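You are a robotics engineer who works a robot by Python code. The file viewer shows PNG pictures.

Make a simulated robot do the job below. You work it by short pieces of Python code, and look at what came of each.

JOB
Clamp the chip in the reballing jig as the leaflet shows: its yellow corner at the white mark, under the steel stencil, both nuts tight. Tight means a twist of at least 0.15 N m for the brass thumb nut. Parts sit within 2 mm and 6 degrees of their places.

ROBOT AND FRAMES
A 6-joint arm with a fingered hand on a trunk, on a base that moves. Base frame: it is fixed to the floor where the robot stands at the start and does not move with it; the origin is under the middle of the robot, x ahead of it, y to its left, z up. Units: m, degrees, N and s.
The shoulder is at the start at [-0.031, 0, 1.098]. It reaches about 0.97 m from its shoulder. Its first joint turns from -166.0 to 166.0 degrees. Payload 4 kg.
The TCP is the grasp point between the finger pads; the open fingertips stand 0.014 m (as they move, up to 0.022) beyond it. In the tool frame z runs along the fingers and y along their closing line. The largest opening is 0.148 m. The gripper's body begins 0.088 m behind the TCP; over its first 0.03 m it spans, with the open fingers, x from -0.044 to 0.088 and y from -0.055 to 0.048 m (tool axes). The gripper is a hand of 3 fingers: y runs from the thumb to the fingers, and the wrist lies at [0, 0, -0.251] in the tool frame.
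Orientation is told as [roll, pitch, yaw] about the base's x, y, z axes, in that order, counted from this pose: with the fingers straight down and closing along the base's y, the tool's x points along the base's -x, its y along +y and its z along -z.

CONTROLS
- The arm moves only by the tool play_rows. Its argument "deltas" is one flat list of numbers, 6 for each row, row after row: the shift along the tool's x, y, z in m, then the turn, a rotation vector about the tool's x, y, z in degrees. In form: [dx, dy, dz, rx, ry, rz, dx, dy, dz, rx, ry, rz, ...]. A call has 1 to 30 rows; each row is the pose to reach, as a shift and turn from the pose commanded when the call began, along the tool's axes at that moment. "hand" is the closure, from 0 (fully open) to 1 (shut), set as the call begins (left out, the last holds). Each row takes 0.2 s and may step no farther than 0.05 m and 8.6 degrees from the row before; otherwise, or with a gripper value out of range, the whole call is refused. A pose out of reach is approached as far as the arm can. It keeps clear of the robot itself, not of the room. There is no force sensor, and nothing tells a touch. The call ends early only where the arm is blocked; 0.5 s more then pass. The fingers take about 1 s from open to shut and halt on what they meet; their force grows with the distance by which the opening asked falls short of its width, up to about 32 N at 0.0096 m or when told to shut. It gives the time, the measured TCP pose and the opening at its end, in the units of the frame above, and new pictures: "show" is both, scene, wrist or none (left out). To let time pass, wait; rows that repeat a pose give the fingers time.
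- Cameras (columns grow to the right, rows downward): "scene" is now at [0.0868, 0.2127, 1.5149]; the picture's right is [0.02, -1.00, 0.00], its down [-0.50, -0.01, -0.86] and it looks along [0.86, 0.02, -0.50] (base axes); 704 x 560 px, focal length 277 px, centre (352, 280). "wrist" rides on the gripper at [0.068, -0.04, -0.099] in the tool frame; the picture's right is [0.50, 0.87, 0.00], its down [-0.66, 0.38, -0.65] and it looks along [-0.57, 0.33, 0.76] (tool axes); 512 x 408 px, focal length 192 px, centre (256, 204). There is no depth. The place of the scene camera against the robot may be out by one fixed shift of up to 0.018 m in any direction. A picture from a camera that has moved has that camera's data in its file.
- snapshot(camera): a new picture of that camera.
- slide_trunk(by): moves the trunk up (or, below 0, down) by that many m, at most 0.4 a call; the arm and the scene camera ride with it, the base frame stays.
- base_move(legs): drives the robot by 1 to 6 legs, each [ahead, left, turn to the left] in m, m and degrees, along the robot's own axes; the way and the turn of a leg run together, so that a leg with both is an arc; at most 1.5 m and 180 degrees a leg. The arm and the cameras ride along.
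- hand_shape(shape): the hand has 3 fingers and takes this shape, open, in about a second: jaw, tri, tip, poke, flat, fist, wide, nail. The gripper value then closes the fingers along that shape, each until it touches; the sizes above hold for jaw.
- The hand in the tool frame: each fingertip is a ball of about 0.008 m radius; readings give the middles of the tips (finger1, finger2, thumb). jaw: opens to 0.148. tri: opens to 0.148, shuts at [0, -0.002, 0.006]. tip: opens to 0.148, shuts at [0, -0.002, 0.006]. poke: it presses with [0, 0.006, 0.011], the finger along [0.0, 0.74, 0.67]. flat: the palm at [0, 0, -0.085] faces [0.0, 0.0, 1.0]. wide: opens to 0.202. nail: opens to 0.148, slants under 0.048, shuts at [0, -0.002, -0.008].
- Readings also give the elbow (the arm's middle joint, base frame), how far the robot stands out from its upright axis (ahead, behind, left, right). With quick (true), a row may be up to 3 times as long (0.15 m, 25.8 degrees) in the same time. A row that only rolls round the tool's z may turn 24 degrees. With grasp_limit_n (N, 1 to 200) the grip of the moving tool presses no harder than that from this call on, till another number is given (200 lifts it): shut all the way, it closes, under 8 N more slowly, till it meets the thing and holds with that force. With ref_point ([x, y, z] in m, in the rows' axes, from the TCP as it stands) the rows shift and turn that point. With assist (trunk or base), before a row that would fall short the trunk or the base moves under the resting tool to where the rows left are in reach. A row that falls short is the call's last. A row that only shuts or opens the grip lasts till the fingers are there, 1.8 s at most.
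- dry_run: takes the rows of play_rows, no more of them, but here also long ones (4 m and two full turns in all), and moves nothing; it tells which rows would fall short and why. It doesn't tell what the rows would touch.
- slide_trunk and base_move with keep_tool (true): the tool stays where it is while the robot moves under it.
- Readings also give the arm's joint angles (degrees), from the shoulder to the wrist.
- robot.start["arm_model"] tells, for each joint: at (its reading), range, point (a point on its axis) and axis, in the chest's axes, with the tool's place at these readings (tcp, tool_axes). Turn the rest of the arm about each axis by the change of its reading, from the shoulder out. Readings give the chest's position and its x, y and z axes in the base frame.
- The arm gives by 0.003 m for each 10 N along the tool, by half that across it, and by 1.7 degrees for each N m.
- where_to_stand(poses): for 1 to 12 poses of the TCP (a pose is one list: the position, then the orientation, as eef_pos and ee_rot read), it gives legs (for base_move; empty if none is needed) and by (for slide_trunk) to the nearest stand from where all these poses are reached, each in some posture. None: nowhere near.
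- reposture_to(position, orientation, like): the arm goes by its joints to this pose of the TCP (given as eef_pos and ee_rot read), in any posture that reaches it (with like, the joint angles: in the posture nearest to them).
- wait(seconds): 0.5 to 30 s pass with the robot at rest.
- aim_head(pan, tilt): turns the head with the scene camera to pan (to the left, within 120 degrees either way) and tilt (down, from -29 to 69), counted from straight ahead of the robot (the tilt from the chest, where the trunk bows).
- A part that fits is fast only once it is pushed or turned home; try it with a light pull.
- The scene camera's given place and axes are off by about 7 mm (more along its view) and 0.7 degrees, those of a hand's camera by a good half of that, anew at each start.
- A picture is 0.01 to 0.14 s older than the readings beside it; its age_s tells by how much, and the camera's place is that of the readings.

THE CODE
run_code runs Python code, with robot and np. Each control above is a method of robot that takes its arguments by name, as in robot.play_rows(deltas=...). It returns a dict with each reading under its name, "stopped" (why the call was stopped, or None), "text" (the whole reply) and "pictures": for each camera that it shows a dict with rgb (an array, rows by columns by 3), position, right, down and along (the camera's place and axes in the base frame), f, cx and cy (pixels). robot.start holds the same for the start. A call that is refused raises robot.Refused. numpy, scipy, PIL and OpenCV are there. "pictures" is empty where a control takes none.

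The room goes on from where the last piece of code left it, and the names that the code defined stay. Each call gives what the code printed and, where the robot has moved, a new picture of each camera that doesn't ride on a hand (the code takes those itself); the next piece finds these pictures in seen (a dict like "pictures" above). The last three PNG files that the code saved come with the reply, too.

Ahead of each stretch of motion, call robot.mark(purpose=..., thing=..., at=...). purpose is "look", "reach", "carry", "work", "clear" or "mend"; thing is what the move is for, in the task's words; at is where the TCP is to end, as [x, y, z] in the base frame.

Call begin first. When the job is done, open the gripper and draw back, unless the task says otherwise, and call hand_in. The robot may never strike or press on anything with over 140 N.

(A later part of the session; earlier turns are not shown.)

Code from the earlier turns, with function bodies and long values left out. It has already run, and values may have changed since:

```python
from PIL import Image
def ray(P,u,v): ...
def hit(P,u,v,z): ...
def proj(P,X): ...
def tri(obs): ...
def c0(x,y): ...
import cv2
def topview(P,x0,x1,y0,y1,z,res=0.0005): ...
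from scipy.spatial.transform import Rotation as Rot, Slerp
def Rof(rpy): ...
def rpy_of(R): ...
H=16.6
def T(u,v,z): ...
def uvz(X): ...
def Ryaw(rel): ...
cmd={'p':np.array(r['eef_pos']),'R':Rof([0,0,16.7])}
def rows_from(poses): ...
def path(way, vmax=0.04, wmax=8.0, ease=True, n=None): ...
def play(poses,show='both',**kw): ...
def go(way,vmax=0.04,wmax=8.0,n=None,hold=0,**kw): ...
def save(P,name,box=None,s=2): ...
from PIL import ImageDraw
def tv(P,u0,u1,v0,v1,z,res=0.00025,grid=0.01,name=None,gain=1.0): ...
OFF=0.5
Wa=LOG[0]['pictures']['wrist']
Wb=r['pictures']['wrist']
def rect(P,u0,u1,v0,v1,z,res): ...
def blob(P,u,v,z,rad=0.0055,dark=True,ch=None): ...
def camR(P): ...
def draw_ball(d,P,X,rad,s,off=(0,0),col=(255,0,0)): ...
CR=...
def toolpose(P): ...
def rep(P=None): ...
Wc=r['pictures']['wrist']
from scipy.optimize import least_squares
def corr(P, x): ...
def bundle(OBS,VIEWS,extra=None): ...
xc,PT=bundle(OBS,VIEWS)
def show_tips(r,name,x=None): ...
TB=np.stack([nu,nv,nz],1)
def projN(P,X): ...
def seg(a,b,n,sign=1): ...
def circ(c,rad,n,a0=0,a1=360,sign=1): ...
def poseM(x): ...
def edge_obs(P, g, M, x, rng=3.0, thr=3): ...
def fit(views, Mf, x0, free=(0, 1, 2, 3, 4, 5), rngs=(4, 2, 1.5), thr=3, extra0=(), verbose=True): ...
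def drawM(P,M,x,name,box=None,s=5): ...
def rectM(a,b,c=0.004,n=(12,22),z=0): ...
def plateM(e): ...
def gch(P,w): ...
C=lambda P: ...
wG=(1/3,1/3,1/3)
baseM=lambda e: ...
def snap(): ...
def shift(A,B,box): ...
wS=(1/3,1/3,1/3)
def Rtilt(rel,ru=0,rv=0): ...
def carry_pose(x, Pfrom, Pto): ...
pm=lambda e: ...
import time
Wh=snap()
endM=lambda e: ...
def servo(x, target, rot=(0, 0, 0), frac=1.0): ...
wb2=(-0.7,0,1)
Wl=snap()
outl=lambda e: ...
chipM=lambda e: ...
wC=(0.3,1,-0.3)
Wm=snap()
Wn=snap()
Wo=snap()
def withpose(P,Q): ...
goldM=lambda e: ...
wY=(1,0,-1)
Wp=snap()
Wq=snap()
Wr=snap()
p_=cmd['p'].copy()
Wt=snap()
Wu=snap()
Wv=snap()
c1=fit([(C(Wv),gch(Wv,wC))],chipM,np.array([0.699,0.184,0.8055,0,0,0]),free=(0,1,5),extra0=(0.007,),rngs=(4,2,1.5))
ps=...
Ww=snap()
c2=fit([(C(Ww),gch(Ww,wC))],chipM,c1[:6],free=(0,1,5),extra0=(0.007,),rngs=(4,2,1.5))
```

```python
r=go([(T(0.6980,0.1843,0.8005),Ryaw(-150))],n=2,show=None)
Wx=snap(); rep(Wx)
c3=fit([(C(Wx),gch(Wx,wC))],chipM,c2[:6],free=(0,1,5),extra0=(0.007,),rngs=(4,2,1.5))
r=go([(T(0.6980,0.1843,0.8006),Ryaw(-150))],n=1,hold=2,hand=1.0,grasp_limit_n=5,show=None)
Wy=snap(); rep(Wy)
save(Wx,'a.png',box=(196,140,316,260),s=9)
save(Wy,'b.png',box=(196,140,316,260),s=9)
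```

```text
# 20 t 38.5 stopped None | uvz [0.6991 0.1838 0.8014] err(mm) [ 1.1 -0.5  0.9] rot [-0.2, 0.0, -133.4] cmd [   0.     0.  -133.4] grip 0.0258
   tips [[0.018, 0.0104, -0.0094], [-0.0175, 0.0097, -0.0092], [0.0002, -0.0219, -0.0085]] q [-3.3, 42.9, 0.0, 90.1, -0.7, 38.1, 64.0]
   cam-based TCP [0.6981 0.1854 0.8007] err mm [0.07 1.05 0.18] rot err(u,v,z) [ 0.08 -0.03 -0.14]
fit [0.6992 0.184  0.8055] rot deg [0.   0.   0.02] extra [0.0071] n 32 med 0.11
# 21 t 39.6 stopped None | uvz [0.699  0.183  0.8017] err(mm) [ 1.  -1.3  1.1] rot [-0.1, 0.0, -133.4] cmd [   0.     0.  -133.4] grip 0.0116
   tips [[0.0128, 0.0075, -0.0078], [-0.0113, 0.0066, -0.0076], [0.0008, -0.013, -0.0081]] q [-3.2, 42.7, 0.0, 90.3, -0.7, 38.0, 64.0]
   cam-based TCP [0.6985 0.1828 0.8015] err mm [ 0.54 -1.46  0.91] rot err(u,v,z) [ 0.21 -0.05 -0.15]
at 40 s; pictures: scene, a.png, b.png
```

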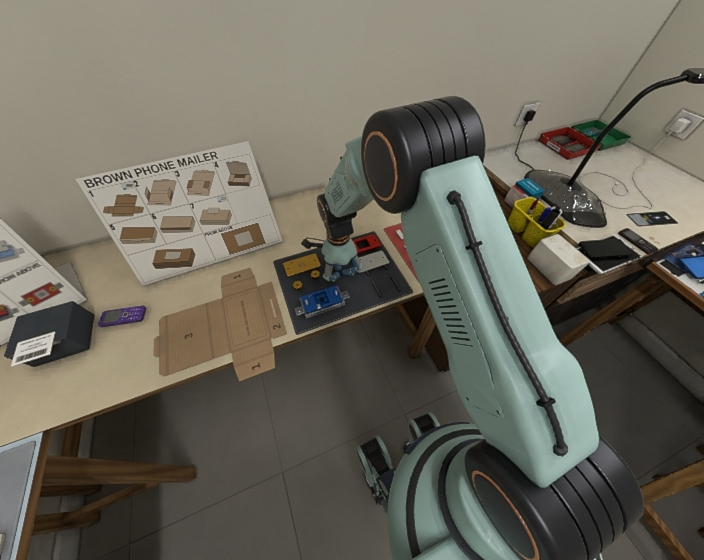

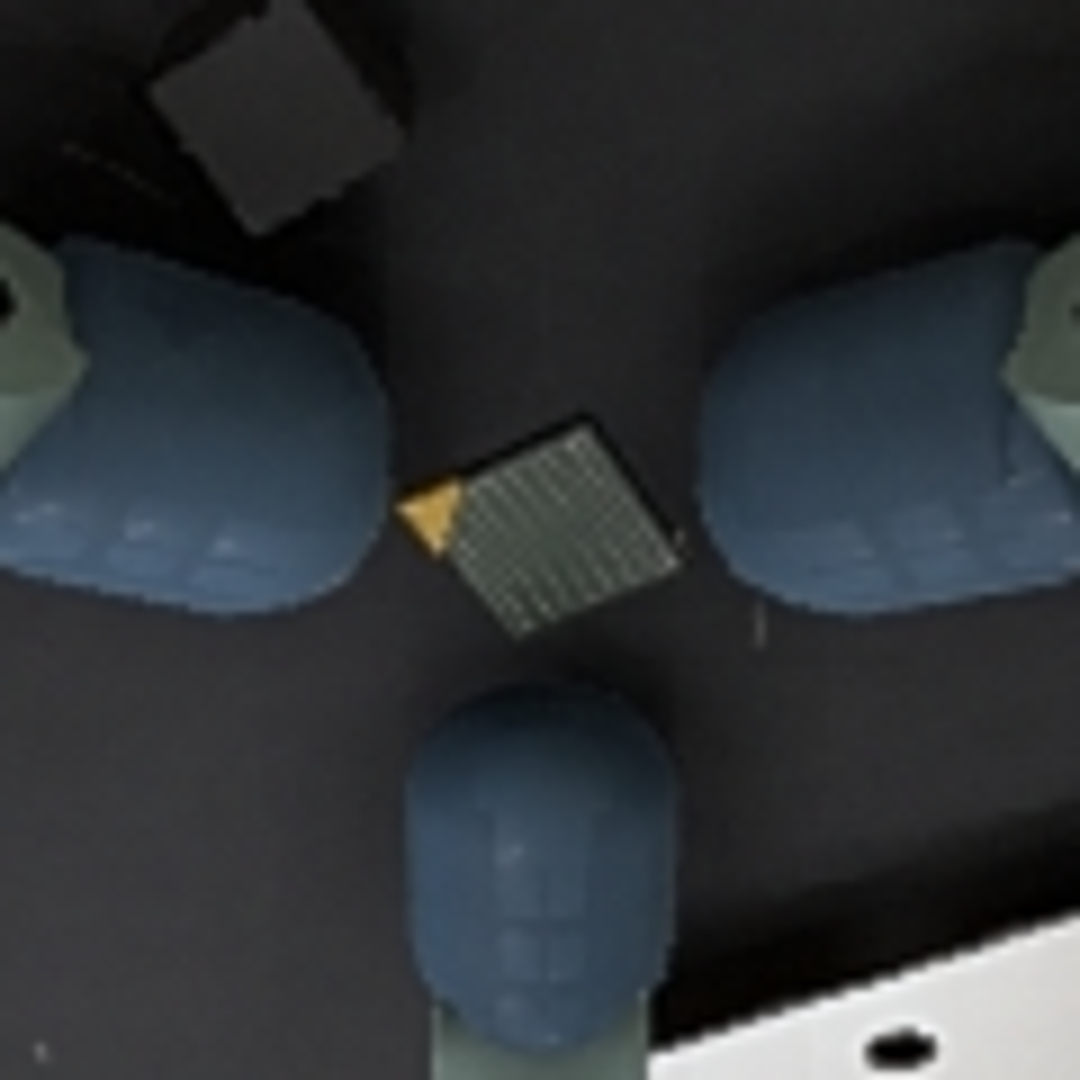

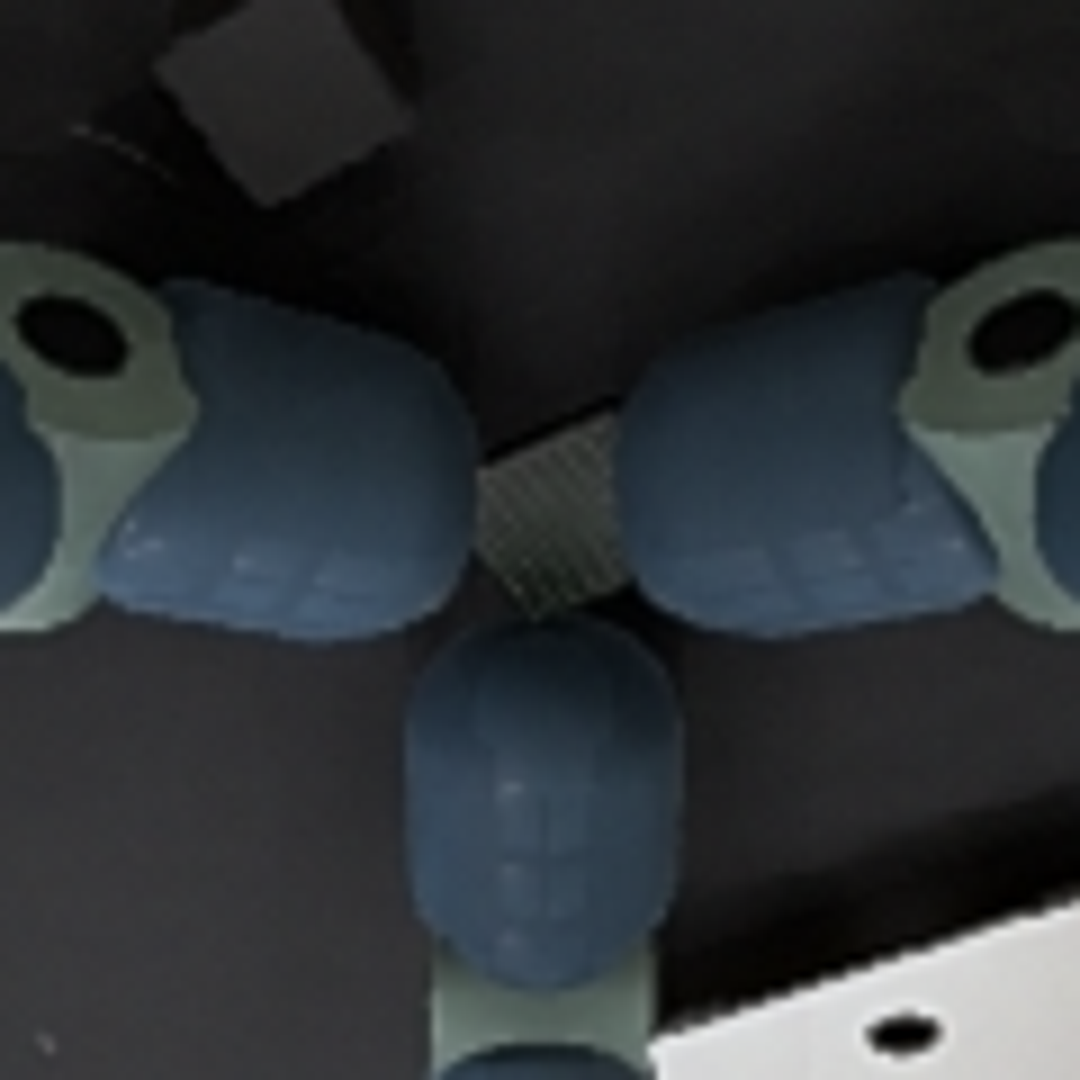

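```python
robot.mark(purpose="carry", thing="green chip", at=list(map(float,T(0.6195,0.2660,0.824))))
p_=cmd['p'].copy(); Rc=Ryaw(-150.8)
ps=[(p_+T(0,0,dz),cmd['R']) for dz in (0.004,0.011,0.019)]
cmd0=dict(cmd); cmd['p']=ps[-1][0]
ps+=path([(T(0.690,0.195,0.845),Ryaw(-150)),(T(0.670,0.225,0.856),Ryaw(-150)),(T(0.630,0.262,0.854),Rc),(T(0.6195,0.2660,0.845),Rc),(T(0.6195,0.2660,0.834),Rc)],vmax=0.016)
cmd.update(cmd0)
r=play(ps,show=None)
Wz=snap(); rep(Wz)
save(Wz,'a.png',s=3)
save(Wz,'b.png',box=(196,130,316,250),s=9)
```

```text
# 22 t 42.9 stopped None | uvz [0.6195 0.2669 0.8339] err(mm) [-0.   0.9 -0.1] rot [0.0, 0.2, -134.0] cmd [   0.     0.  -134.2] grip 0.0123
   tips [[0.0128, 0.0075, -0.0078], [-0.0113, 0.0066, -0.0076], [0.0008, -0.013, -0.0081]] q [-13.5, 32.6, 0.0, 106.0, -3.9, 32.7, 77.3]
   cam-based TCP [0.6188 0.2682 0.833 ] err mm [-0.73  2.22 -0.96] rot err(u,v,z) [0.05 0.   0.25]
at 43 s; pictures: scene, a.png, b.png
```

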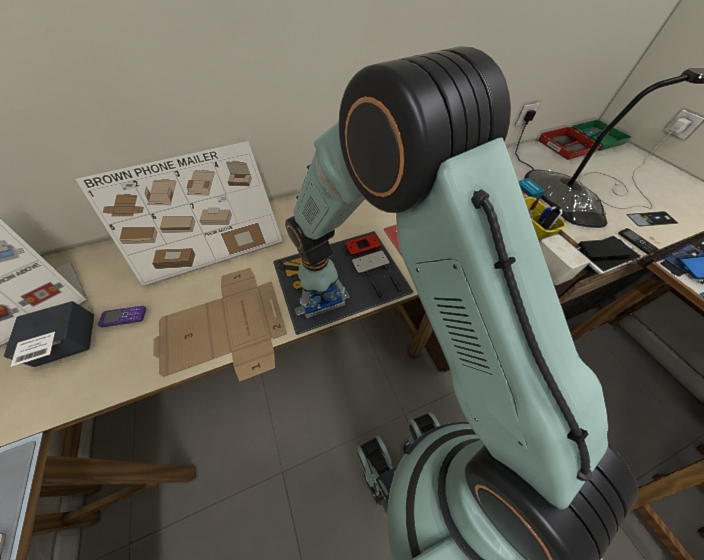

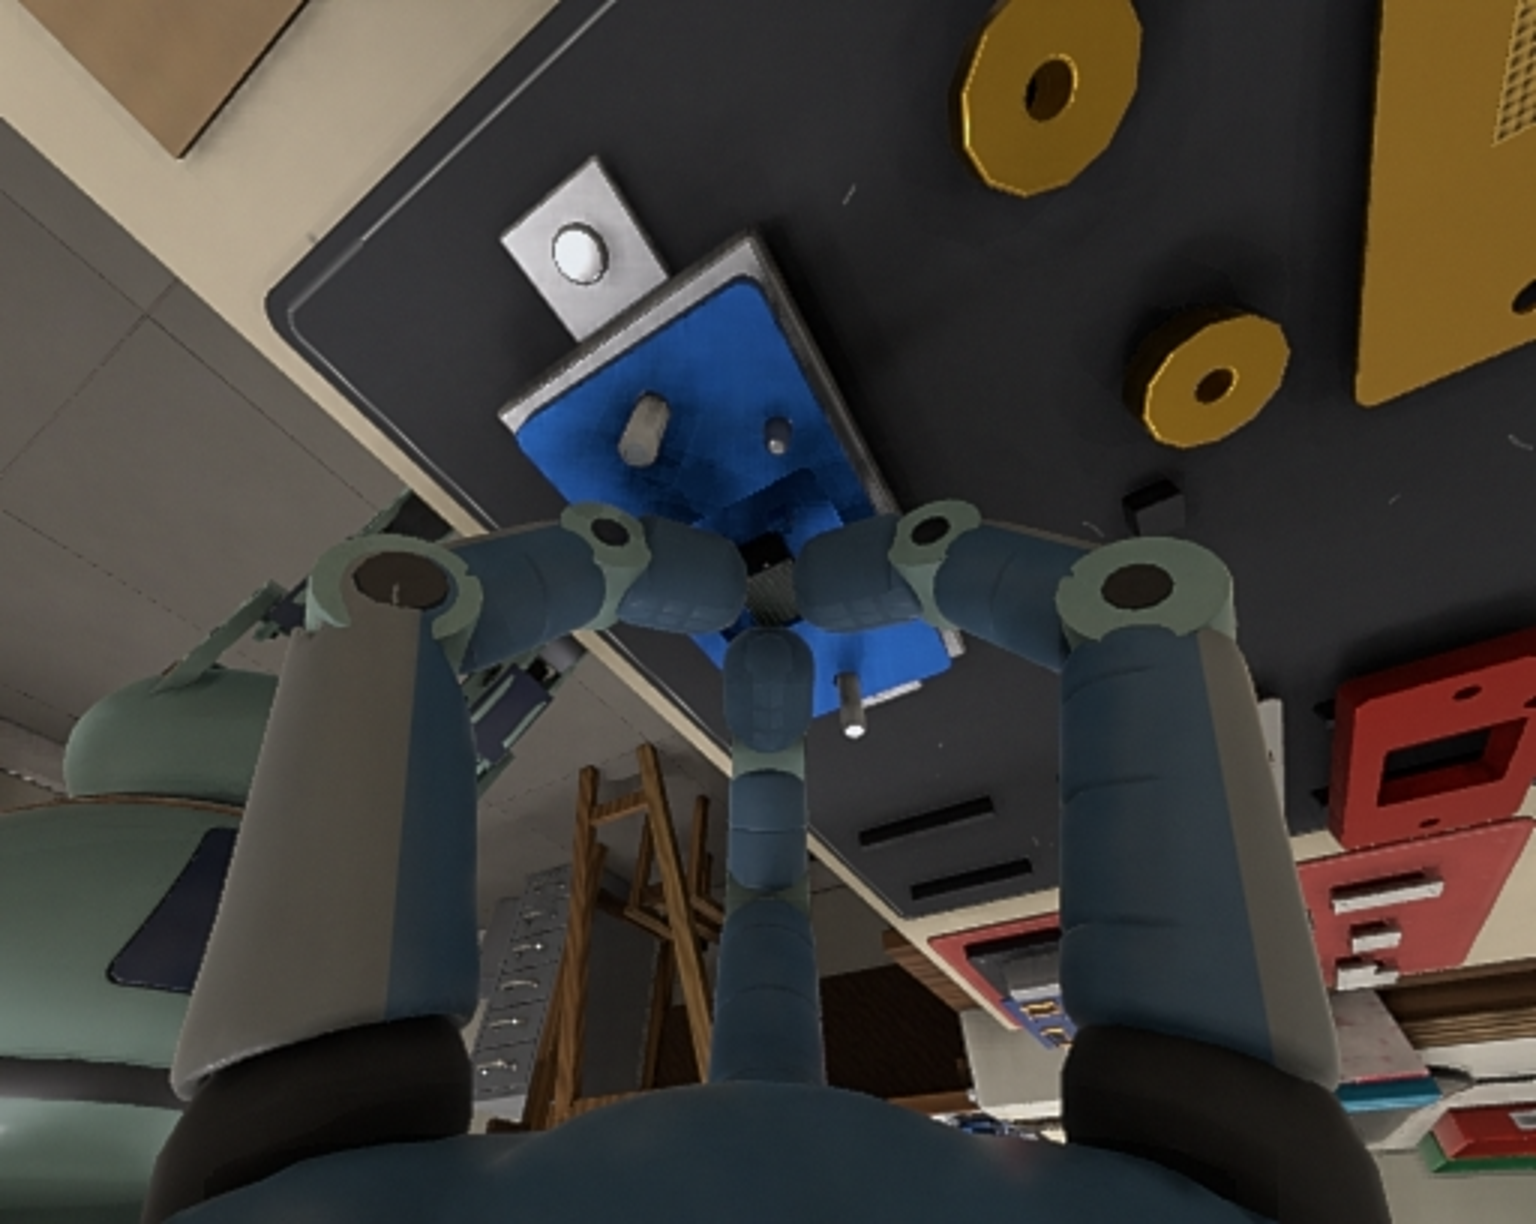

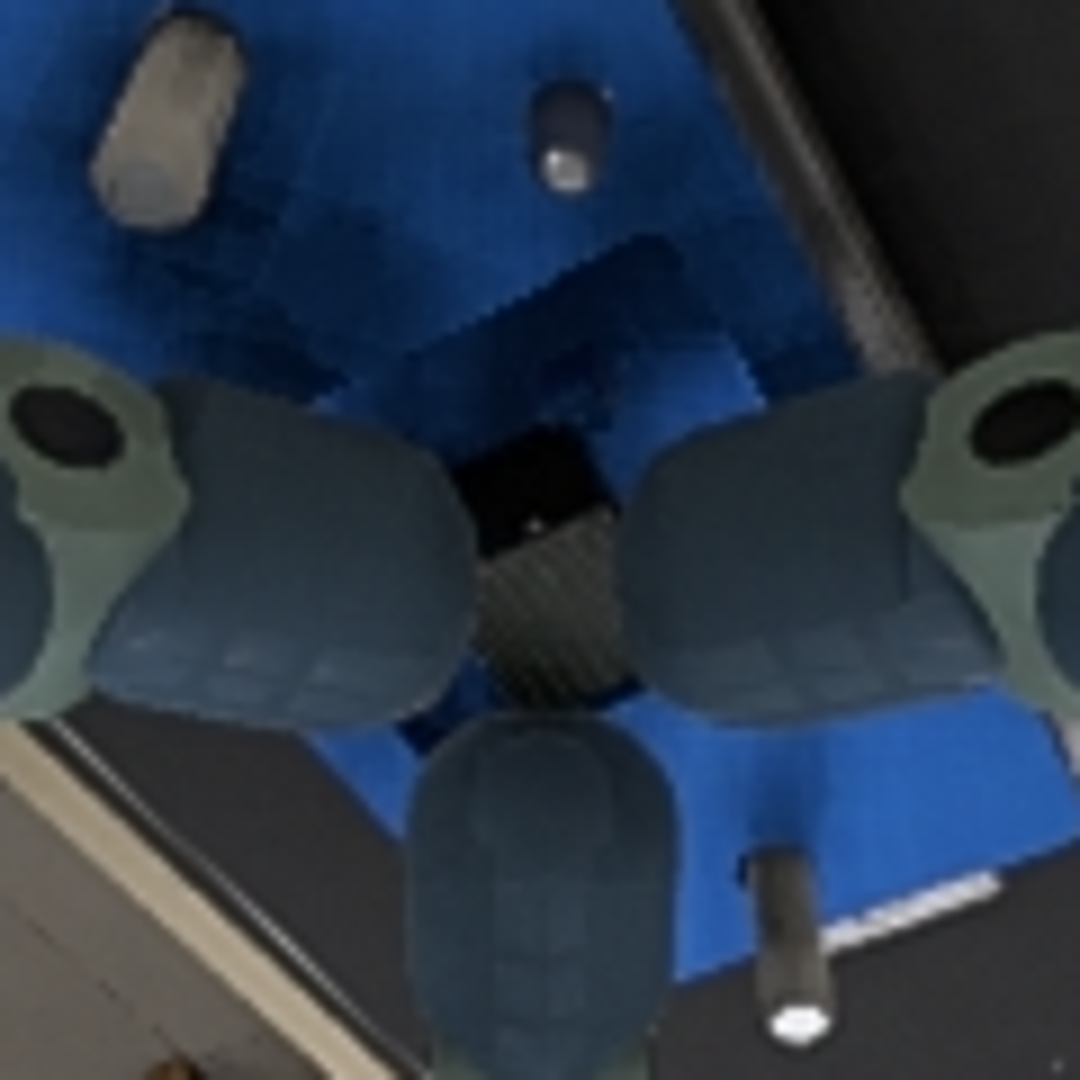

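```python
from scipy.sparse import lil_matrix
def nutM(e): return circ((0,0,0),e[0],24)+circ((0,0,0),e[1],12,sign=-1)
def plateM4(e): return plateM(e)
OBJ={
 'steel':dict(M=plateM,w=wS,x=np.array([0.7024,0.0830,0.8141,0,0,0,0.0272,0.0521,0.0027,0.0023])),
 'gold':dict(M=plateM,w=wY,x=np.array([0.7700,0.2820,0.8141,0,0,0,0.0272,0.0521,0.0027,0.0023])),
 'red':dict(M=lambda e:plateM(e)+[(a,-b) for a,b in rectM(e[4],e[5],c=0.002,n=(8,8))],w=(1,-0.5,-0.5),x=np.array([0.7720,0.0790,0.8208,0,0,0,0.027,0.052,0.0032,0.0027,0.018,0.020])),
 'base':dict(M=lambda e:rectM(e[0],e[1],c=0.002),w=wG,x=np.array([0.6220,0.2660,0.8206,0,0,0,0.0297,0.0557])),
 'ear':dict(M=lambda e:rectM(e[0],e[1],c=0.001,n=(8,8))[:24],w=wG,x=np.array([0.6220,0.3330,0.809,0,0,0,0.0117,0.011])),
 'blue':dict(M=lambda e:rectM(e[0],e[1]),w=wb2,x=np.array([0.6216,0.2660,0.8266,0,0,np.radians(-0.9),0.0269,0.0518])),
 'nut1':dict(M=nutM,w=wY,x=np.array([0.6975,0.3150,0.8208,0,0,0,0.0123,0.003])),
 'nut2':dict(M=nutM,w=wY,x=np.array([0.7153,0.2558,0.8208,0,0,0,0.0123,0.003])),
 'chip1':dict(M=chipM,w=wC,x=np.array([0.7195,0.1915,0.806,0,0,0,0.007])),
 'chip2':dict(M=chipM,w=wC,x=np.array([0.7000,0.1835,0.806,0,0,0,0.007])),
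}
st='steel gold red nut1 nut2 '
VW={ # picture, objects, commanded uvz + yaw (None where it touches)
'a':(Wa,st+'base ear chip1',(0.60,0.27,0.91)),'b':(Wb,st+'base',(0.605,0.14,0.885)),'c':(Wc,'steel red',(0.597,0.068,0.848)),
'h':(Wh,st+'ear',(0.6203,0.2435,0.8605)),'l':(Wl,st+'base ear blue chip1',(0.6199,0.2425,0.8677)),'m':(Wm,st+'base ear blue chip1',(0.6199,0.2425,0.8677)),
'n':(Wn,st+'blue chip1',(0.7195,0.1913,0.845)),'o':(Wo,st+'blue chip1',(0.7191,0.193,0.8105)),'p':(Wp,st+'blue chip1',(0.7183,0.193,0.8045)),
'q':(Wq,st+'blue chip1',(0.718,0.193,0.802)),'r':(Wr,st+'blue chip1',None),'t':(Wt,st+'blue',(0.718,0.1925,0.8356)),
'v':(Wv,st+'blue chip2',(0.70,0.186,0.8018)),'w':(Ww,st+'blue chip2',(0.6983,0.1843,0.8035)),'x':(Wx,st+'blue chip2',None),'y':(Wy,st+'blue',None),
'z':(Wz,st+'base ear blue',(0.6195,0.266,0.834))}
def vpose(P,xc_,dv):
    Q=corr(P,xc_); D=Rot.from_rotvec(dv[3:]).as_matrix()
    t0=toolpose(P)[0]
    Q['position']=t0+D@(Q['position']-t0)+dv[:3]; Q['right']=D@Q['right'];Q['down']=D@Q['down'];Q['along']=D@Q['along']; return Q
def fingerish(P):
    a=cv2.GaussianBlur(P['rgb'],(3,3),0); h=cv2.cvtColor(a,cv2.COLOR_RGB2HSV).astype(int)
    m=((h[...,0]>95)&(h[...,0]<112)&(h[...,1]>60)&(h[...,1]<150)&(h[...,2]>35))|((h[...,0]>50)&(h[...,0]<95)&(h[...,1]>20)&(h[...,2]>60))
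    m=cv2.morphologyEx(m.astype(np.uint8),cv2.MORPH_OPEN,np.ones((5,5),np.uint8))
    n,lab,stt,_=cv2.connectedComponentsWithStats(m); m=np.isin(lab,[i for i in range(1,n) if stt[i,4]>700]).astype(np.uint8)
    return cv2.dilate(m,np.ones((5,5),np.uint8))>0
DV={k:np.zeros(6) for k in VW}; XC=xc.copy()
def run_ba(rngs=(3,2,1.5),freeobj=None):
    global XC
    for rng in rngs:
        obs=[]
        for k,(P,names,c) in VW.items():
            Q=vpose(P,XC,DV[k]); fm=fingerish(P)
            for n in names.split():
                o=OBJ[n]; e=edge_obs(Q,gch(P,o['w']),o['M'](o['x'][6:]),o['x'],rng,4)
                e=[q for q in e if n.startswith('chip') or not fm[int(q[1][1]),int(q[1][0])]]
                if len(e)>=8: obs.append((k,n,np.array([q[0] for q in e]),np.array([q[1] for q in e]),np.array([q[2] for q in e])))
        idx={};x0=list(XC)
        for k in VW: idx[k]=np.arange(len(x0),len(x0)+6); x0+=list(DV[k])
        fr={}
        for n,o in OBJ.items():
            fr[n]=[0,1,2]+([] if n.startswith('nut') else [5])+([3,4] if n=='blue' else [])+list(range(6,len(o['x'])))
            idx[n]=np.arange(len(x0),len(x0)+len(fr[n])); x0+=list(o['x'][fr[n]])
        x0=np.array(x0)
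        def res(x):
            V={k:vpose(VW[k][0],x[:6],x[idx[k]]) for k in VW}; A={}
            for n,o in OBJ.items():
                xx=o['x'].copy(); xx[fr[n]]=x[idx[n]]; R,t=poseM(xx); A[n]=np.array([m[0] for m in o['M'](xx[6:])])@R.T+t
            out=[x[:3]/0.003,x[3:6]/np.radians(0.4)]
            for k,(P,names,c) in VW.items():
                d=x[idx[k]]; out+=[d[:3]/0.0004,d[3:]/np.radians(0.05)]
            for k,n,ii,pp,nn in obs:
                e=((projN(V[k],A[n][ii])-pp)*nn).sum(1)/0.2
                out.append(np.sign(e)*np.sqrt(np.log1p(e*e)))
            return np.concatenate(out)
        m=len(res(x0)); Sp=lil_matrix((m,len(x0)),dtype=int); Sp[:6,:6]=1; j=6
        for k in VW: Sp[j:j+6,idx[k]]=1; j+=6
        for k,n,ii,pp,nn in obs:
            for cols in (np.arange(6),idx[k],idx[n]): Sp[j:j+len(ii),cols[0]:cols[-1]+1]=1
            j+=len(ii)
        from scipy.optimize._numdiff import approx_derivative,group_columns
        Sp=Sp.tocsr(); grp=group_columns(Sp)
        jac=lambda x:approx_derivative(res,x,method='2-point',abs_step=1e-7,sparsity=(Sp,grp)).toarray()
        s=least_squares(res,x0,jac=jac,x_scale='jac',max_nfev=15)
        XC=s.x[:6]
        for k in VW: DV[k]=s.x[idx[k]]
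        for n,o in OBJ.items(): o['x'][fr[n]]=s.x[idx[n]]
        print('rng',rng,'m',m,'med',np.median(abs(s.fun))*0.2)
    print('XC tool mm',CR@XC[:3]*1000,'rot',np.degrees(XC[3:]))
    for n,o in OBJ.items(): print(n,np.round(o['x'][:3],4),np.round(np.degrees(o['x'][3:6]),2),np.round(o['x'][6:],4))
    for k,(P,names,c) in VW.items():
        t=uvz(toolpose(P)[0]+DV[k][:3]); print(k,t,'vs read',np.round(uvz(DV[k][:3])*1000,1),np.round(np.degrees(uvz(DV[k][3:])),2),'vs cmd',None if c is None else np.round((t-c)*1000,1))
t0=time.time(); run_ba(); print(time.time()-t0)
```

```text
rng 3 m 5162 med 0.13946901628975034
rng 2 m 5560 med 0.125828682761252
rng 1.5 m 5607 med 0.1228493796173918
XC tool mm [ -0.1124   1.3885 -10.4014] rot [ 0.0844 -0.196  -0.5194]
steel [0.7015 0.0838 0.8231] [0.   0.   0.27] [0.0271 0.0522 0.0028 0.0024]
gold [0.769  0.2834 0.822 ] [0.   0.   0.39] [2.7200e-02 5.2100e-02 3.0000e-03 6.6783e+12]
red [0.7709 0.0798 0.8294] [0.   0.   0.25] [0.0271 0.0522 0.0027 0.0023 0.0174 0.0194]
base [0.6205 0.2671 0.8303] [0.   0.   0.23] [0.0297 0.056 ]
ear [-1.0882e+13 -1.5137e+12  1.5736e+13] [ 0.0000e+00  0.0000e+00 -5.5282e+14] [ 9.7079e+12 -3.6871e+12]
blue [0.62   0.2675 0.8376] [-0.06  0.1  -0.46] [0.027  0.0518]
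nut1 [0.6961 0.3161 0.8291] [0. 0. 0.] [0.0124 0.0032]
nut2 [0.7136 0.257  0.8293] [0. 0. 0.] [0.0123 0.0033]
chip1 [0.718  0.1935 0.8157] [0.   0.   0.74] [0.007]
chip2 [0.7001 0.1851 0.8156] [0.   0.   0.66] [0.0071]
a [0.6013 0.2684 0.9089] vs read [ 0.1  0.4 -0.3] [ 0.05  0.13 -0.1 ] vs cmd [ 1.3 -1.6 -1.1]
b [0.6061 0.1404 0.8829] vs read [ 0.1 -0.2  0.1] [ 0.09  0.09 -0.04] vs cmd [ 1.1  0.4 -2.1]
c [0.5966 0.0684 0.8475] vs read [-0.5 -1.   0.2] [ 0.02  0.01 -0.01] vs cmd [-0.4  0.4 -0.5]
h [0.6197 0.2426 0.8607] vs read [ 0.1 -0.1 -0.6] [-0.03  0.08 -0.05] vs cmd [-0.6 -0.9  0.2]
l [0.6202 0.2427 0.8662] vs read [-0.1  0.5 -0.2] [-0.02 -0.01 -0.09] vs cmd [ 0.3  0.2 -1.5]
m [0.6198 0.243  0.8659] vs read [-0.3  0.7 -0.3] [-0.05  0.01 -0.12] vs cmd [-0.1  0.5 -1.8]
n [0.7198 0.1915 0.8431] vs read [ 0.7 -0.5  0.4] [ 0.05  0.07 -0.  ] vs cmd [ 0.3  0.2 -1.9]
o [0.7184 0.1933 0.8099] vs read [-0.5 -0.3  0.5] [-0.    0.11  0.04] vs cmd [-0.7  0.3 -0.6]
p [0.718  0.1934 0.8035] vs read [-0.2 -0.3  0.5] [-0.03 -0.07  0.07] vs cmd [-0.3  0.4 -1. ]
q [0.7178 0.1944 0.8013] vs read [-0.2 -0.4  0.6] [0.   0.03 0.01] vs cmd [-0.2  1.4 -0.7]
r [0.7176 0.1943 0.8008] vs read [-0.2 -0.2  0.3] [-0.05  0.    0.01] vs cmd None
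t [0.7172 0.1937 0.8332] vs read [ 0.2  0.8 -0.7] [-0.05 -0.07 -0.01] vs cmd [-0.8  1.2 -2.4]
v [0.6991 0.1858 0.8005] vs read [ 0.6 -0.  -1.1] [-0.06 -0.03  0.05] vs cmd [-0.9 -0.2 -1.3]
w [0.6984 0.1845 0.8022] vs read [-0.4  0.3 -0.1] [ 0.04 -0.02  0.19] vs cmd [ 0.1  0.2 -1.3]
x [0.6988 0.1853 0.8007] vs read [ 0.7 -0.1  0. ] [ 0.03 -0.06 -0.  ] vs cmd None
y [0.6981 0.1846 0.8018] vs read [-0.5  1.8  0.3] [-0.1  -0.14  0.05] vs cmd None
z [0.6196 0.2671 0.8336] vs read [ 0.8 -1.1  0.6] [-0.09  0.    0.01] vs cmd [ 0.1  1.1 -0.4]
42.503034830093384
at 43 s; pictures: none, as the robot has not moved
```

```python
Qx=vpose(Wx,XC,DV['x']); Qy=vpose(Wy,XC,DV['y']); Qz=vpose(Wz,XC,DV['z'])
print('cam height over chip top: x',Qx['position'][2]-OBJ['chip2']['x'][2],'y',Qy['position'][2]-OBJ['chip2']['x'][2])
def tv2(Q,xo,z,half,name,gain=2.5,res=0.00005,marks=(),gam=0.7):
    # top view in an object's own frame
    R,t=poseM(np.array([xo[0],xo[1],z,0,0,xo[5]]))
    a=np.arange(half,-half,-res); Bv,Au=np.meshgrid(a,a)
    X=np.stack([Au,Bv,0*Au],-1)@R.T+t
    pp=(projN(Q,X)-OFF).astype(np.float32)
    im=cv2.remap(Q['rgb'].astype(np.float32),pp[...,0],pp[...,1],cv2.INTER_CUBIC)
    im=Image.fromarray((255*np.clip(im*gain/255,0,1)**gam).astype(np.uint8)); d=ImageDraw.Draw(im)
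    for hw,col in marks:
        a0=(half-hw)/res; a1=(half+hw)/res; d.rectangle([a0,a0,a1,a1],outline=col)
    im.save(name)
tv2(Qx,OBJ['chip2']['x'],OBJ['chip2']['x'][2],0.016,'a.png',res=0.00004,marks=[(0.007,(255,0,0))],gain=1.8)
# chip in the grip: left (v+), near (u-) and right (v-) edges
held=lambda e:seg((0.004,0.007,0),(-0.003,0.007,0),10)+seg((-0.007,0.001,0),(-0.007,-0.005,0),8)+seg((-0.003,-0.007,0),(0.002,-0.007,0),8)
wC2=(0.6,1,-0.9)
zc=OBJ['chip2']['x'][2]
cy=fit([(Qy,gch(Wy,wC2))],held,np.array([0.7003,0.1847,zc,0,0,0.01]),free=(0,1,5),rngs=(3,2,1.5),thr=1)
tv2(Qy,cy,zc,0.016,'b.png',res=0.00004,marks=[(0.007,(255,0,0))],gain=2.2)
zz=zc+Qz['position'][2]-Qy['position'][2]
def carry2(x,A,B):
    R,t=poseM(x); D=camR(B)@camR(A).T
    return np.concatenate([TB.T@(B['position']+D@(t-A['position'])),Rot.from_matrix(TB.T@D@R).as_rotvec()])
cz0=carry2(cy,Qy,Qz); print(cz0[:3],np.degrees(cz0[3:]))
cz=fit([(Qz,gch(Wz,wC2))],held,cz0,free=(0,1,5),rngs=(2,1.5),thr=1)
tv2(Qz,cz,cz[2],0.016,'c.png',res=0.00004,marks=[(0.007,(255,0,0))],gain=2.5)
```

```text
cam height over chip top: x 0.09431401263451544 y 0.09541795159988475
fit [0.7009 0.1842 0.8156] rot deg [0.  0.  0.9] extra [] n 26 med 0.07
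[0.6225 0.2667 0.8474] [-0.1558  0.1939  0.467 ]
fit [0.6221 0.2664 0.8474] rot deg [-0.16  0.19 -6.03] extra [] n 26 med 0.29
at 43 s; pictures: a.png, b.png, c.png
```

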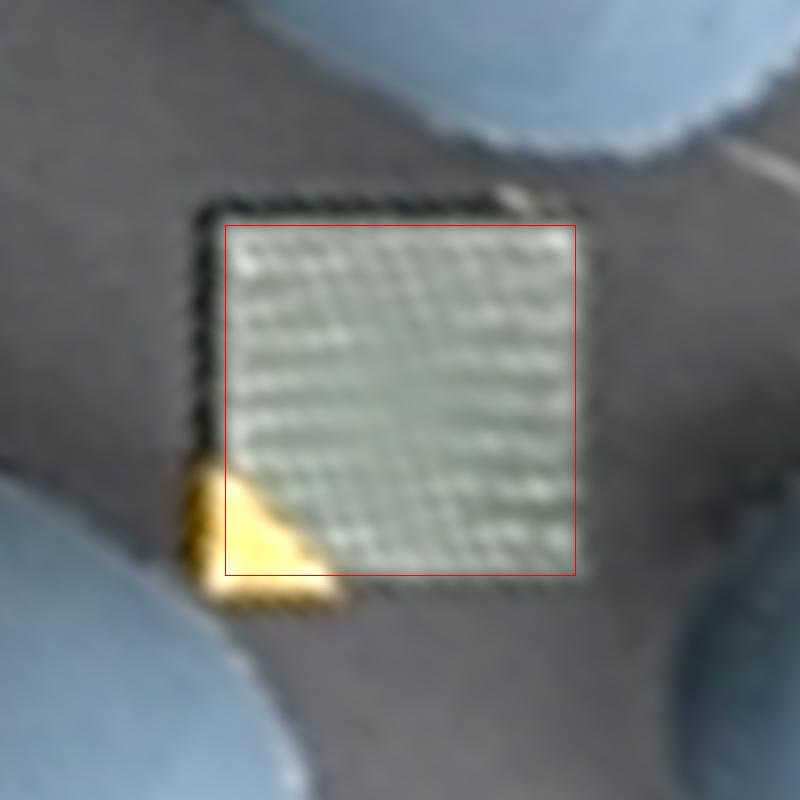

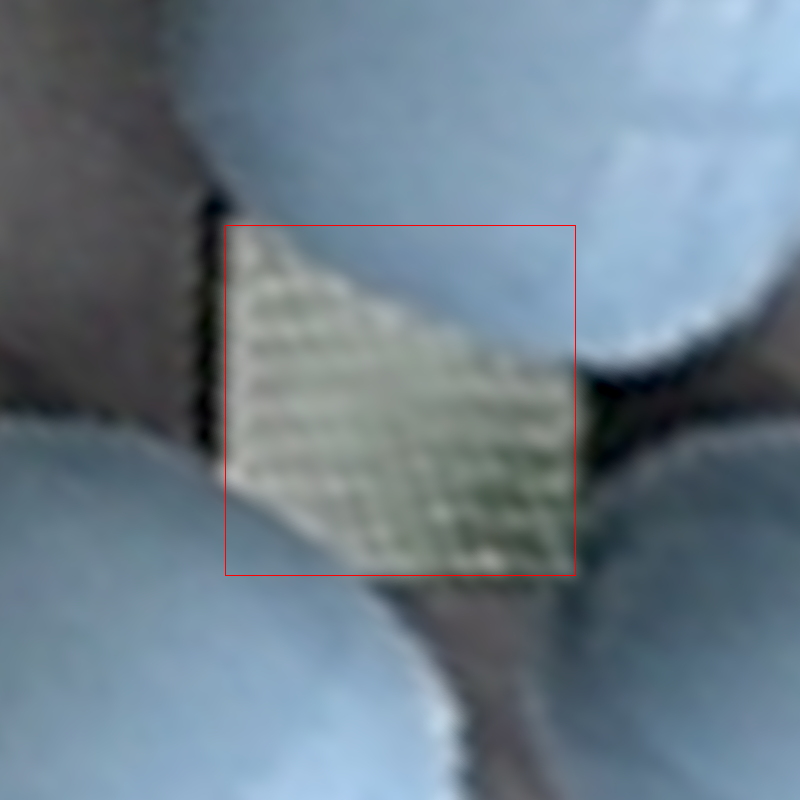

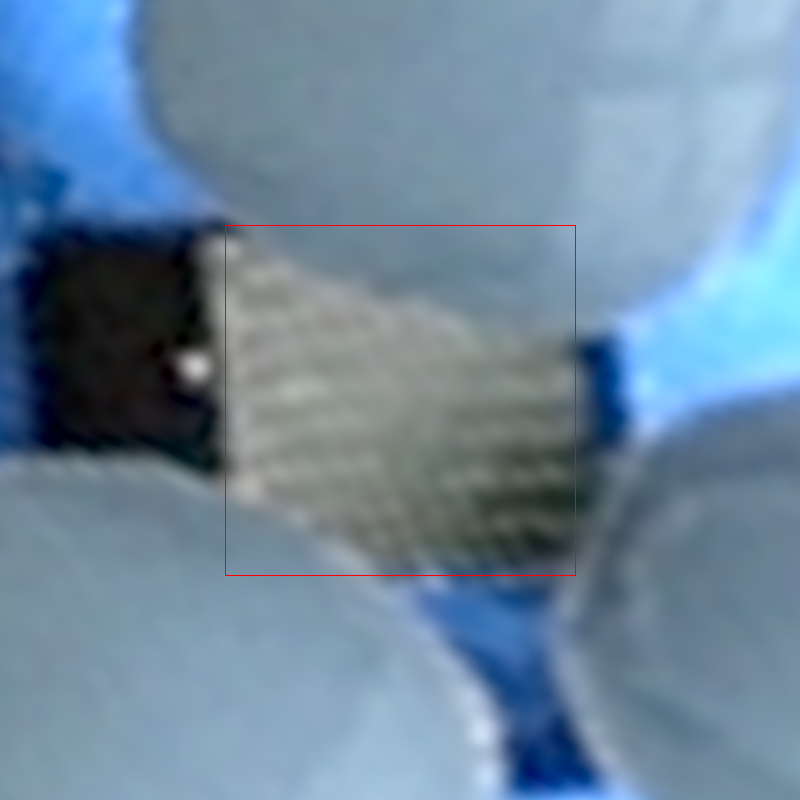

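```python
print(shift(Wy,Wz,(251,194,263,205)))
xbl=OBJ['blue']['x']
pose=servo(cz0,[xbl[0],xbl[1],xbl[2]+0.0015+0.0015],(0,0,np.degrees(xbl[5])))
pose=(pose[0],Ryaw(rpy_of(pose[1])[2]-H)); pose=(cmd['p']+T(xbl[0]-cz0[0],xbl[1]-cz0[1],xbl[2]+0.003-cz0[2]),pose[1])
r=go([pose],n=3,show=None,grasp_limit_n=3)
W23=snap(); rep(W23)
def locate(P,names,dv0=None,rngs=(3,2,1.5),verbose=True):
    dv=np.zeros(6) if dv0 is None else dv0.copy(); fm=fingerish(P)
    for rng in rngs:
        Q=vpose(P,XC,dv); obs=[]
        for n in names.split():
            o=OBJ[n]; M=o['M'](o['x'][6:]); e=edge_obs(Q,gch(P,o['w']),M,o['x'],rng,4)
            e=[q for q in e if not fm[int(q[1][1]),int(q[1][0])]]
            R,t=poseM(o['x']); A=np.array([m[0] for m in M])@R.T+t
            if len(e)>=6: obs.append((A[[q[0] for q in e]],np.array([q[1] for q in e]),np.array([q[2] for q in e])))
        def res(d):
            Q=vpose(P,XC,d); e=np.concatenate([((projN(Q,A)-pp)*nn).sum(1) for A,pp,nn in obs])/0.2
            return np.concatenate([d[:3]/0.001,d[3:]/np.radians(0.07),np.sign(e)*np.sqrt(np.log1p(e*e))])
        s=least_squares(res,dv,x_scale=[1e-3]*6,diff_step=None); dv=s.x
    if verbose: print('   located TCP',uvz(toolpose(P)[0]+dv[:3]),'dv',np.round(uvz(dv[:3])*1000,1),np.round(np.degrees(uvz(dv[3:])),2),'n',len(s.fun)-6,'med',round(np.median(abs(s.fun))*0.2,2))
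    return vpose(P,XC,dv)
OBJ['gold']['x'][9]=0.0024
Qz2=locate(Wz,'blue base nut1 nut2 gold red')
Q23=locate(W23,'blue base nut1 nut2 gold red')
c23=carry2(cy,Qy,Q23); print('chip',c23[:3],np.degrees(c23[3:]),'pocket',xbl[:3],np.degrees(xbl[5]))
print(shift(Wy,W23,(251,194,263,205)))
tv2(Q23,xbl,xbl[2],0.025,'a.png',res=0.00005,marks=[(0.0078,(255,0,0)),(0.0097,(255,255,0))],gain=2.5)
```

```text
[-11.1176   0.8923]
# 23 t 43.9 stopped None | uvz [0.618  0.2675 0.8266] err(mm) [ 1.   0.7 -0.5] rot [0.0, 0.0, -135.0] cmd [   0.     0.  -135.1] grip 0.0119
   tips [[0.0128, 0.0075, -0.0078], [-0.0113, 0.0066, -0.0076], [0.0008, -0.013, -0.0081]] q [-13.6, 33.2, 0.0, 106.6, -4.0, 31.5, 78.6]
   cam-based TCP [0.6164 0.2678 0.8265] err mm [-0.59  0.97 -0.67] rot err(u,v,z) [ 0.02 -0.14  0.2 ]
   located TCP [0.6196 0.2671 0.8336] dv [ 0.8 -1.1  0.5] [-0.1   0.01  0.  ] n 255 med 0.17
   located TCP [0.6167 0.2675 0.8262] dv [ 0.4 -0.2 -0.3] [-0.03 -0.03 -0.01] n 223 med 0.16
chip [0.6196 0.2671 0.84  ] [-0.1117  0.0264 -0.5378] pocket [0.62   0.2675 0.8376] -0.46298228931093294
Traceback (most recent call last):
  File "code41", line 27, in <module>
    print(shift(Wy,W23,(251,194,263,205)))
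          ~~~~~^^^^^^^^^^^^^^^^^^^^^^^^^^
  File "code19", line 9, in shift
    cc,M=cv2.findTransformECC(a,b,M,cv2.MOTION_TRANSLATION,(3,100,1e-6),None,3); return M[:,2]
         ~~~~~~~~~~~~~~~~~~~~^^^^^^^^^^^^^^^^^^^^^^^^^^^^^^^^^^^^^^^^^^^^^^^^^^
cv2.error: OpenCV(4.12.0) /io/opencv/modules/video/src/ecc.cpp:574: error: (-7:Iterations do not converge) NaN encountered. in function 'findTransformECC'
at 44 s; pictures: scene
```

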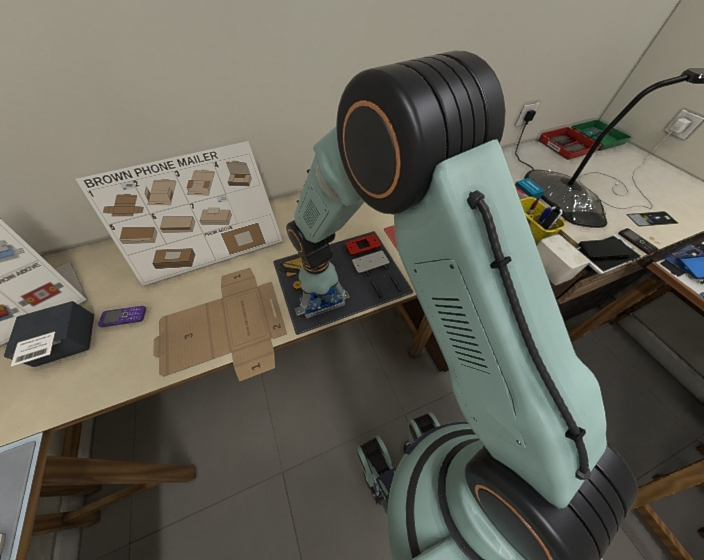

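```python
def tv3(Q,xo,z,half,gain=2.5,res=0.00005,marks=(),gam=0.7):
    tv2(Q,xo,z,half,'tmp.jpg',gain,res,marks,gam); return Image.open('tmp.jpg').copy()
a=tv3(Qy,cy,cy[2],0.013,res=0.00004,marks=[(0.007,(255,0,0))],gain=2.5)
b=tv3(Q23,c23,c23[2],0.013,res=0.00004,marks=[(0.007,(255,0,0))],gain=3)
im=Image.new('RGB',(a.width*2,a.height)); im.paste(a,(0,0)); im.paste(b,(a.width,0)); im.save('b.png')
tv2(Q23,xbl,xbl[2],0.025,'a.png',res=0.00005,marks=[(0.0078,(255,0,0)),(0.0097,(255,255,0))],gain=3)
drawM(Q23,OBJ['blue']['M'](xbl[6:]),xbl,'c.png',s=6)
```

```text
at 44 s; pictures: b.png, a.png, c.png
```

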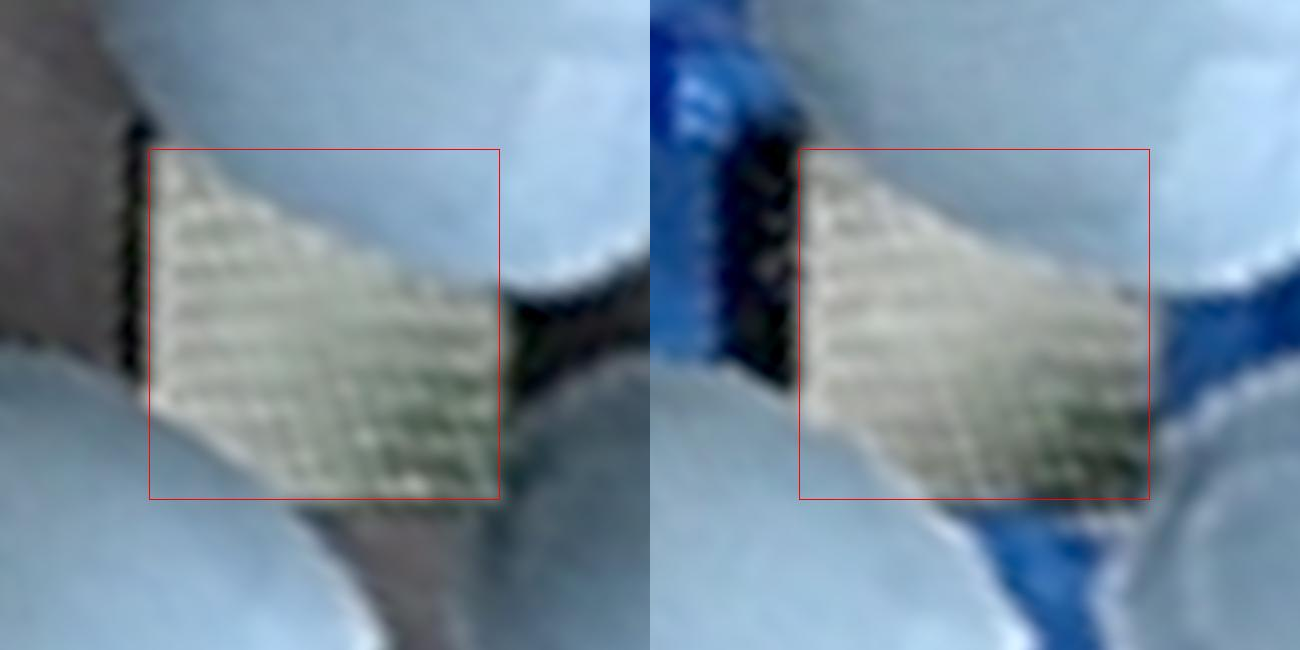

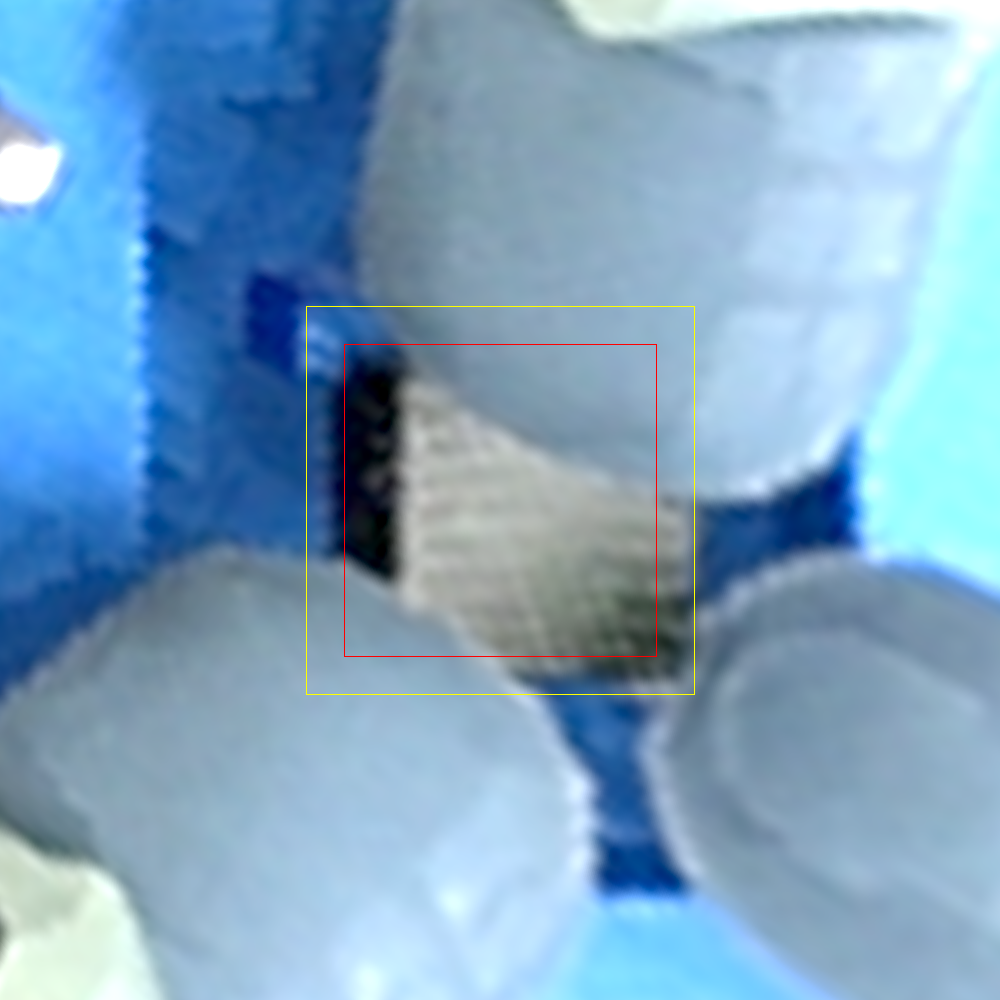

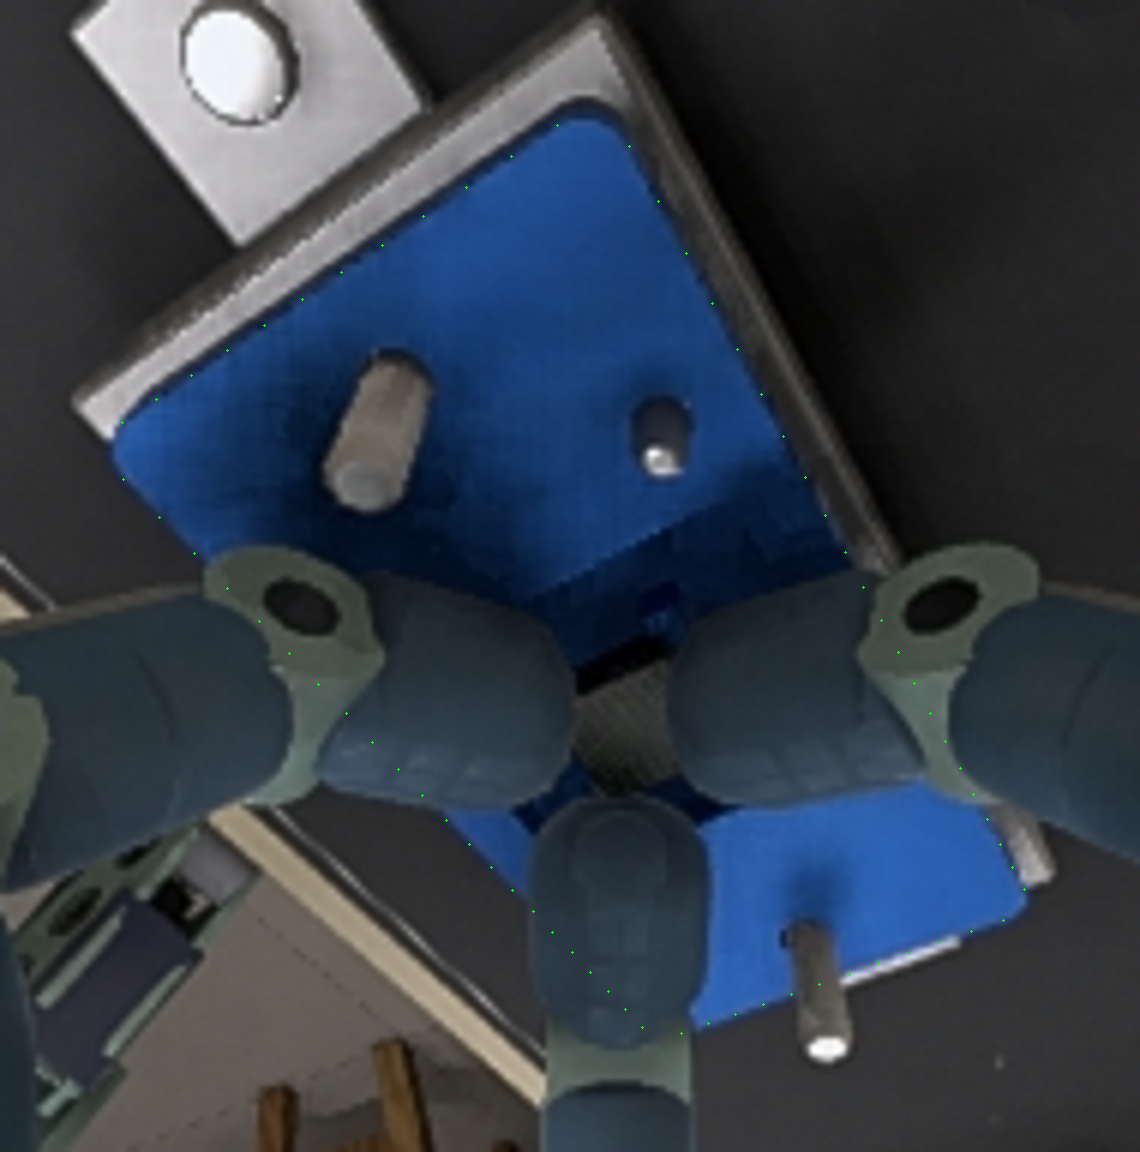

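```python
r=go([(cmd['p']+T(0.0004,0.0004,-0.0022),cmd['R'])],n=2,show=None)
W24=snap(); rep(W24)
Q24=locate(W24,'blue base nut1 nut2 gold red')
c24=carry2(cy,Qy,Q24); print('chip',c24[:3],np.degrees(c24[3:]),'pocket',xbl[:3],np.degrees(xbl[5]))
tv2(Q24,xbl,xbl[2],0.025,'a.png',res=0.00005,marks=[(0.0078,(255,0,0)),(0.0097,(255,255,0))],gain=3)
tv2(Q24,c24,c24[2],0.013,'b.png',res=0.00004,marks=[(0.007,(255,0,0))],gain=3)
```

```text
# 24 t 44.8 stopped None | uvz [0.6171 0.2683 0.8244] err(mm) [-0.3  1.1 -0.5] rot [0.0, 0.0, -135.0] cmd [   0.     0.  -135.1] grip 0.0119
   tips [[0.0128, 0.0075, -0.0078], [-0.0113, 0.0066, -0.0076], [0.0008, -0.013, -0.0081]] q [-13.7, 33.5, 0.0, 106.5, -4.0, 31.4, 78.7]
   cam-based TCP [0.618  0.2677 0.8242] err mm [ 0.66  0.48 -0.69] rot err(u,v,z) [ 0.05 -0.12  0.08]
   located TCP [0.6168 0.2678 0.8243] dv [-1.2  0.2  0.1] [-0.04 -0.03  0.12] n 214 med 0.17
chip [0.6197 0.2674 0.8382] [-0.0958  0.0468 -0.5289] pocket [0.62   0.2675 0.8376] -0.46298228931093294
at 45 s; pictures: scene, a.png, b.png
```

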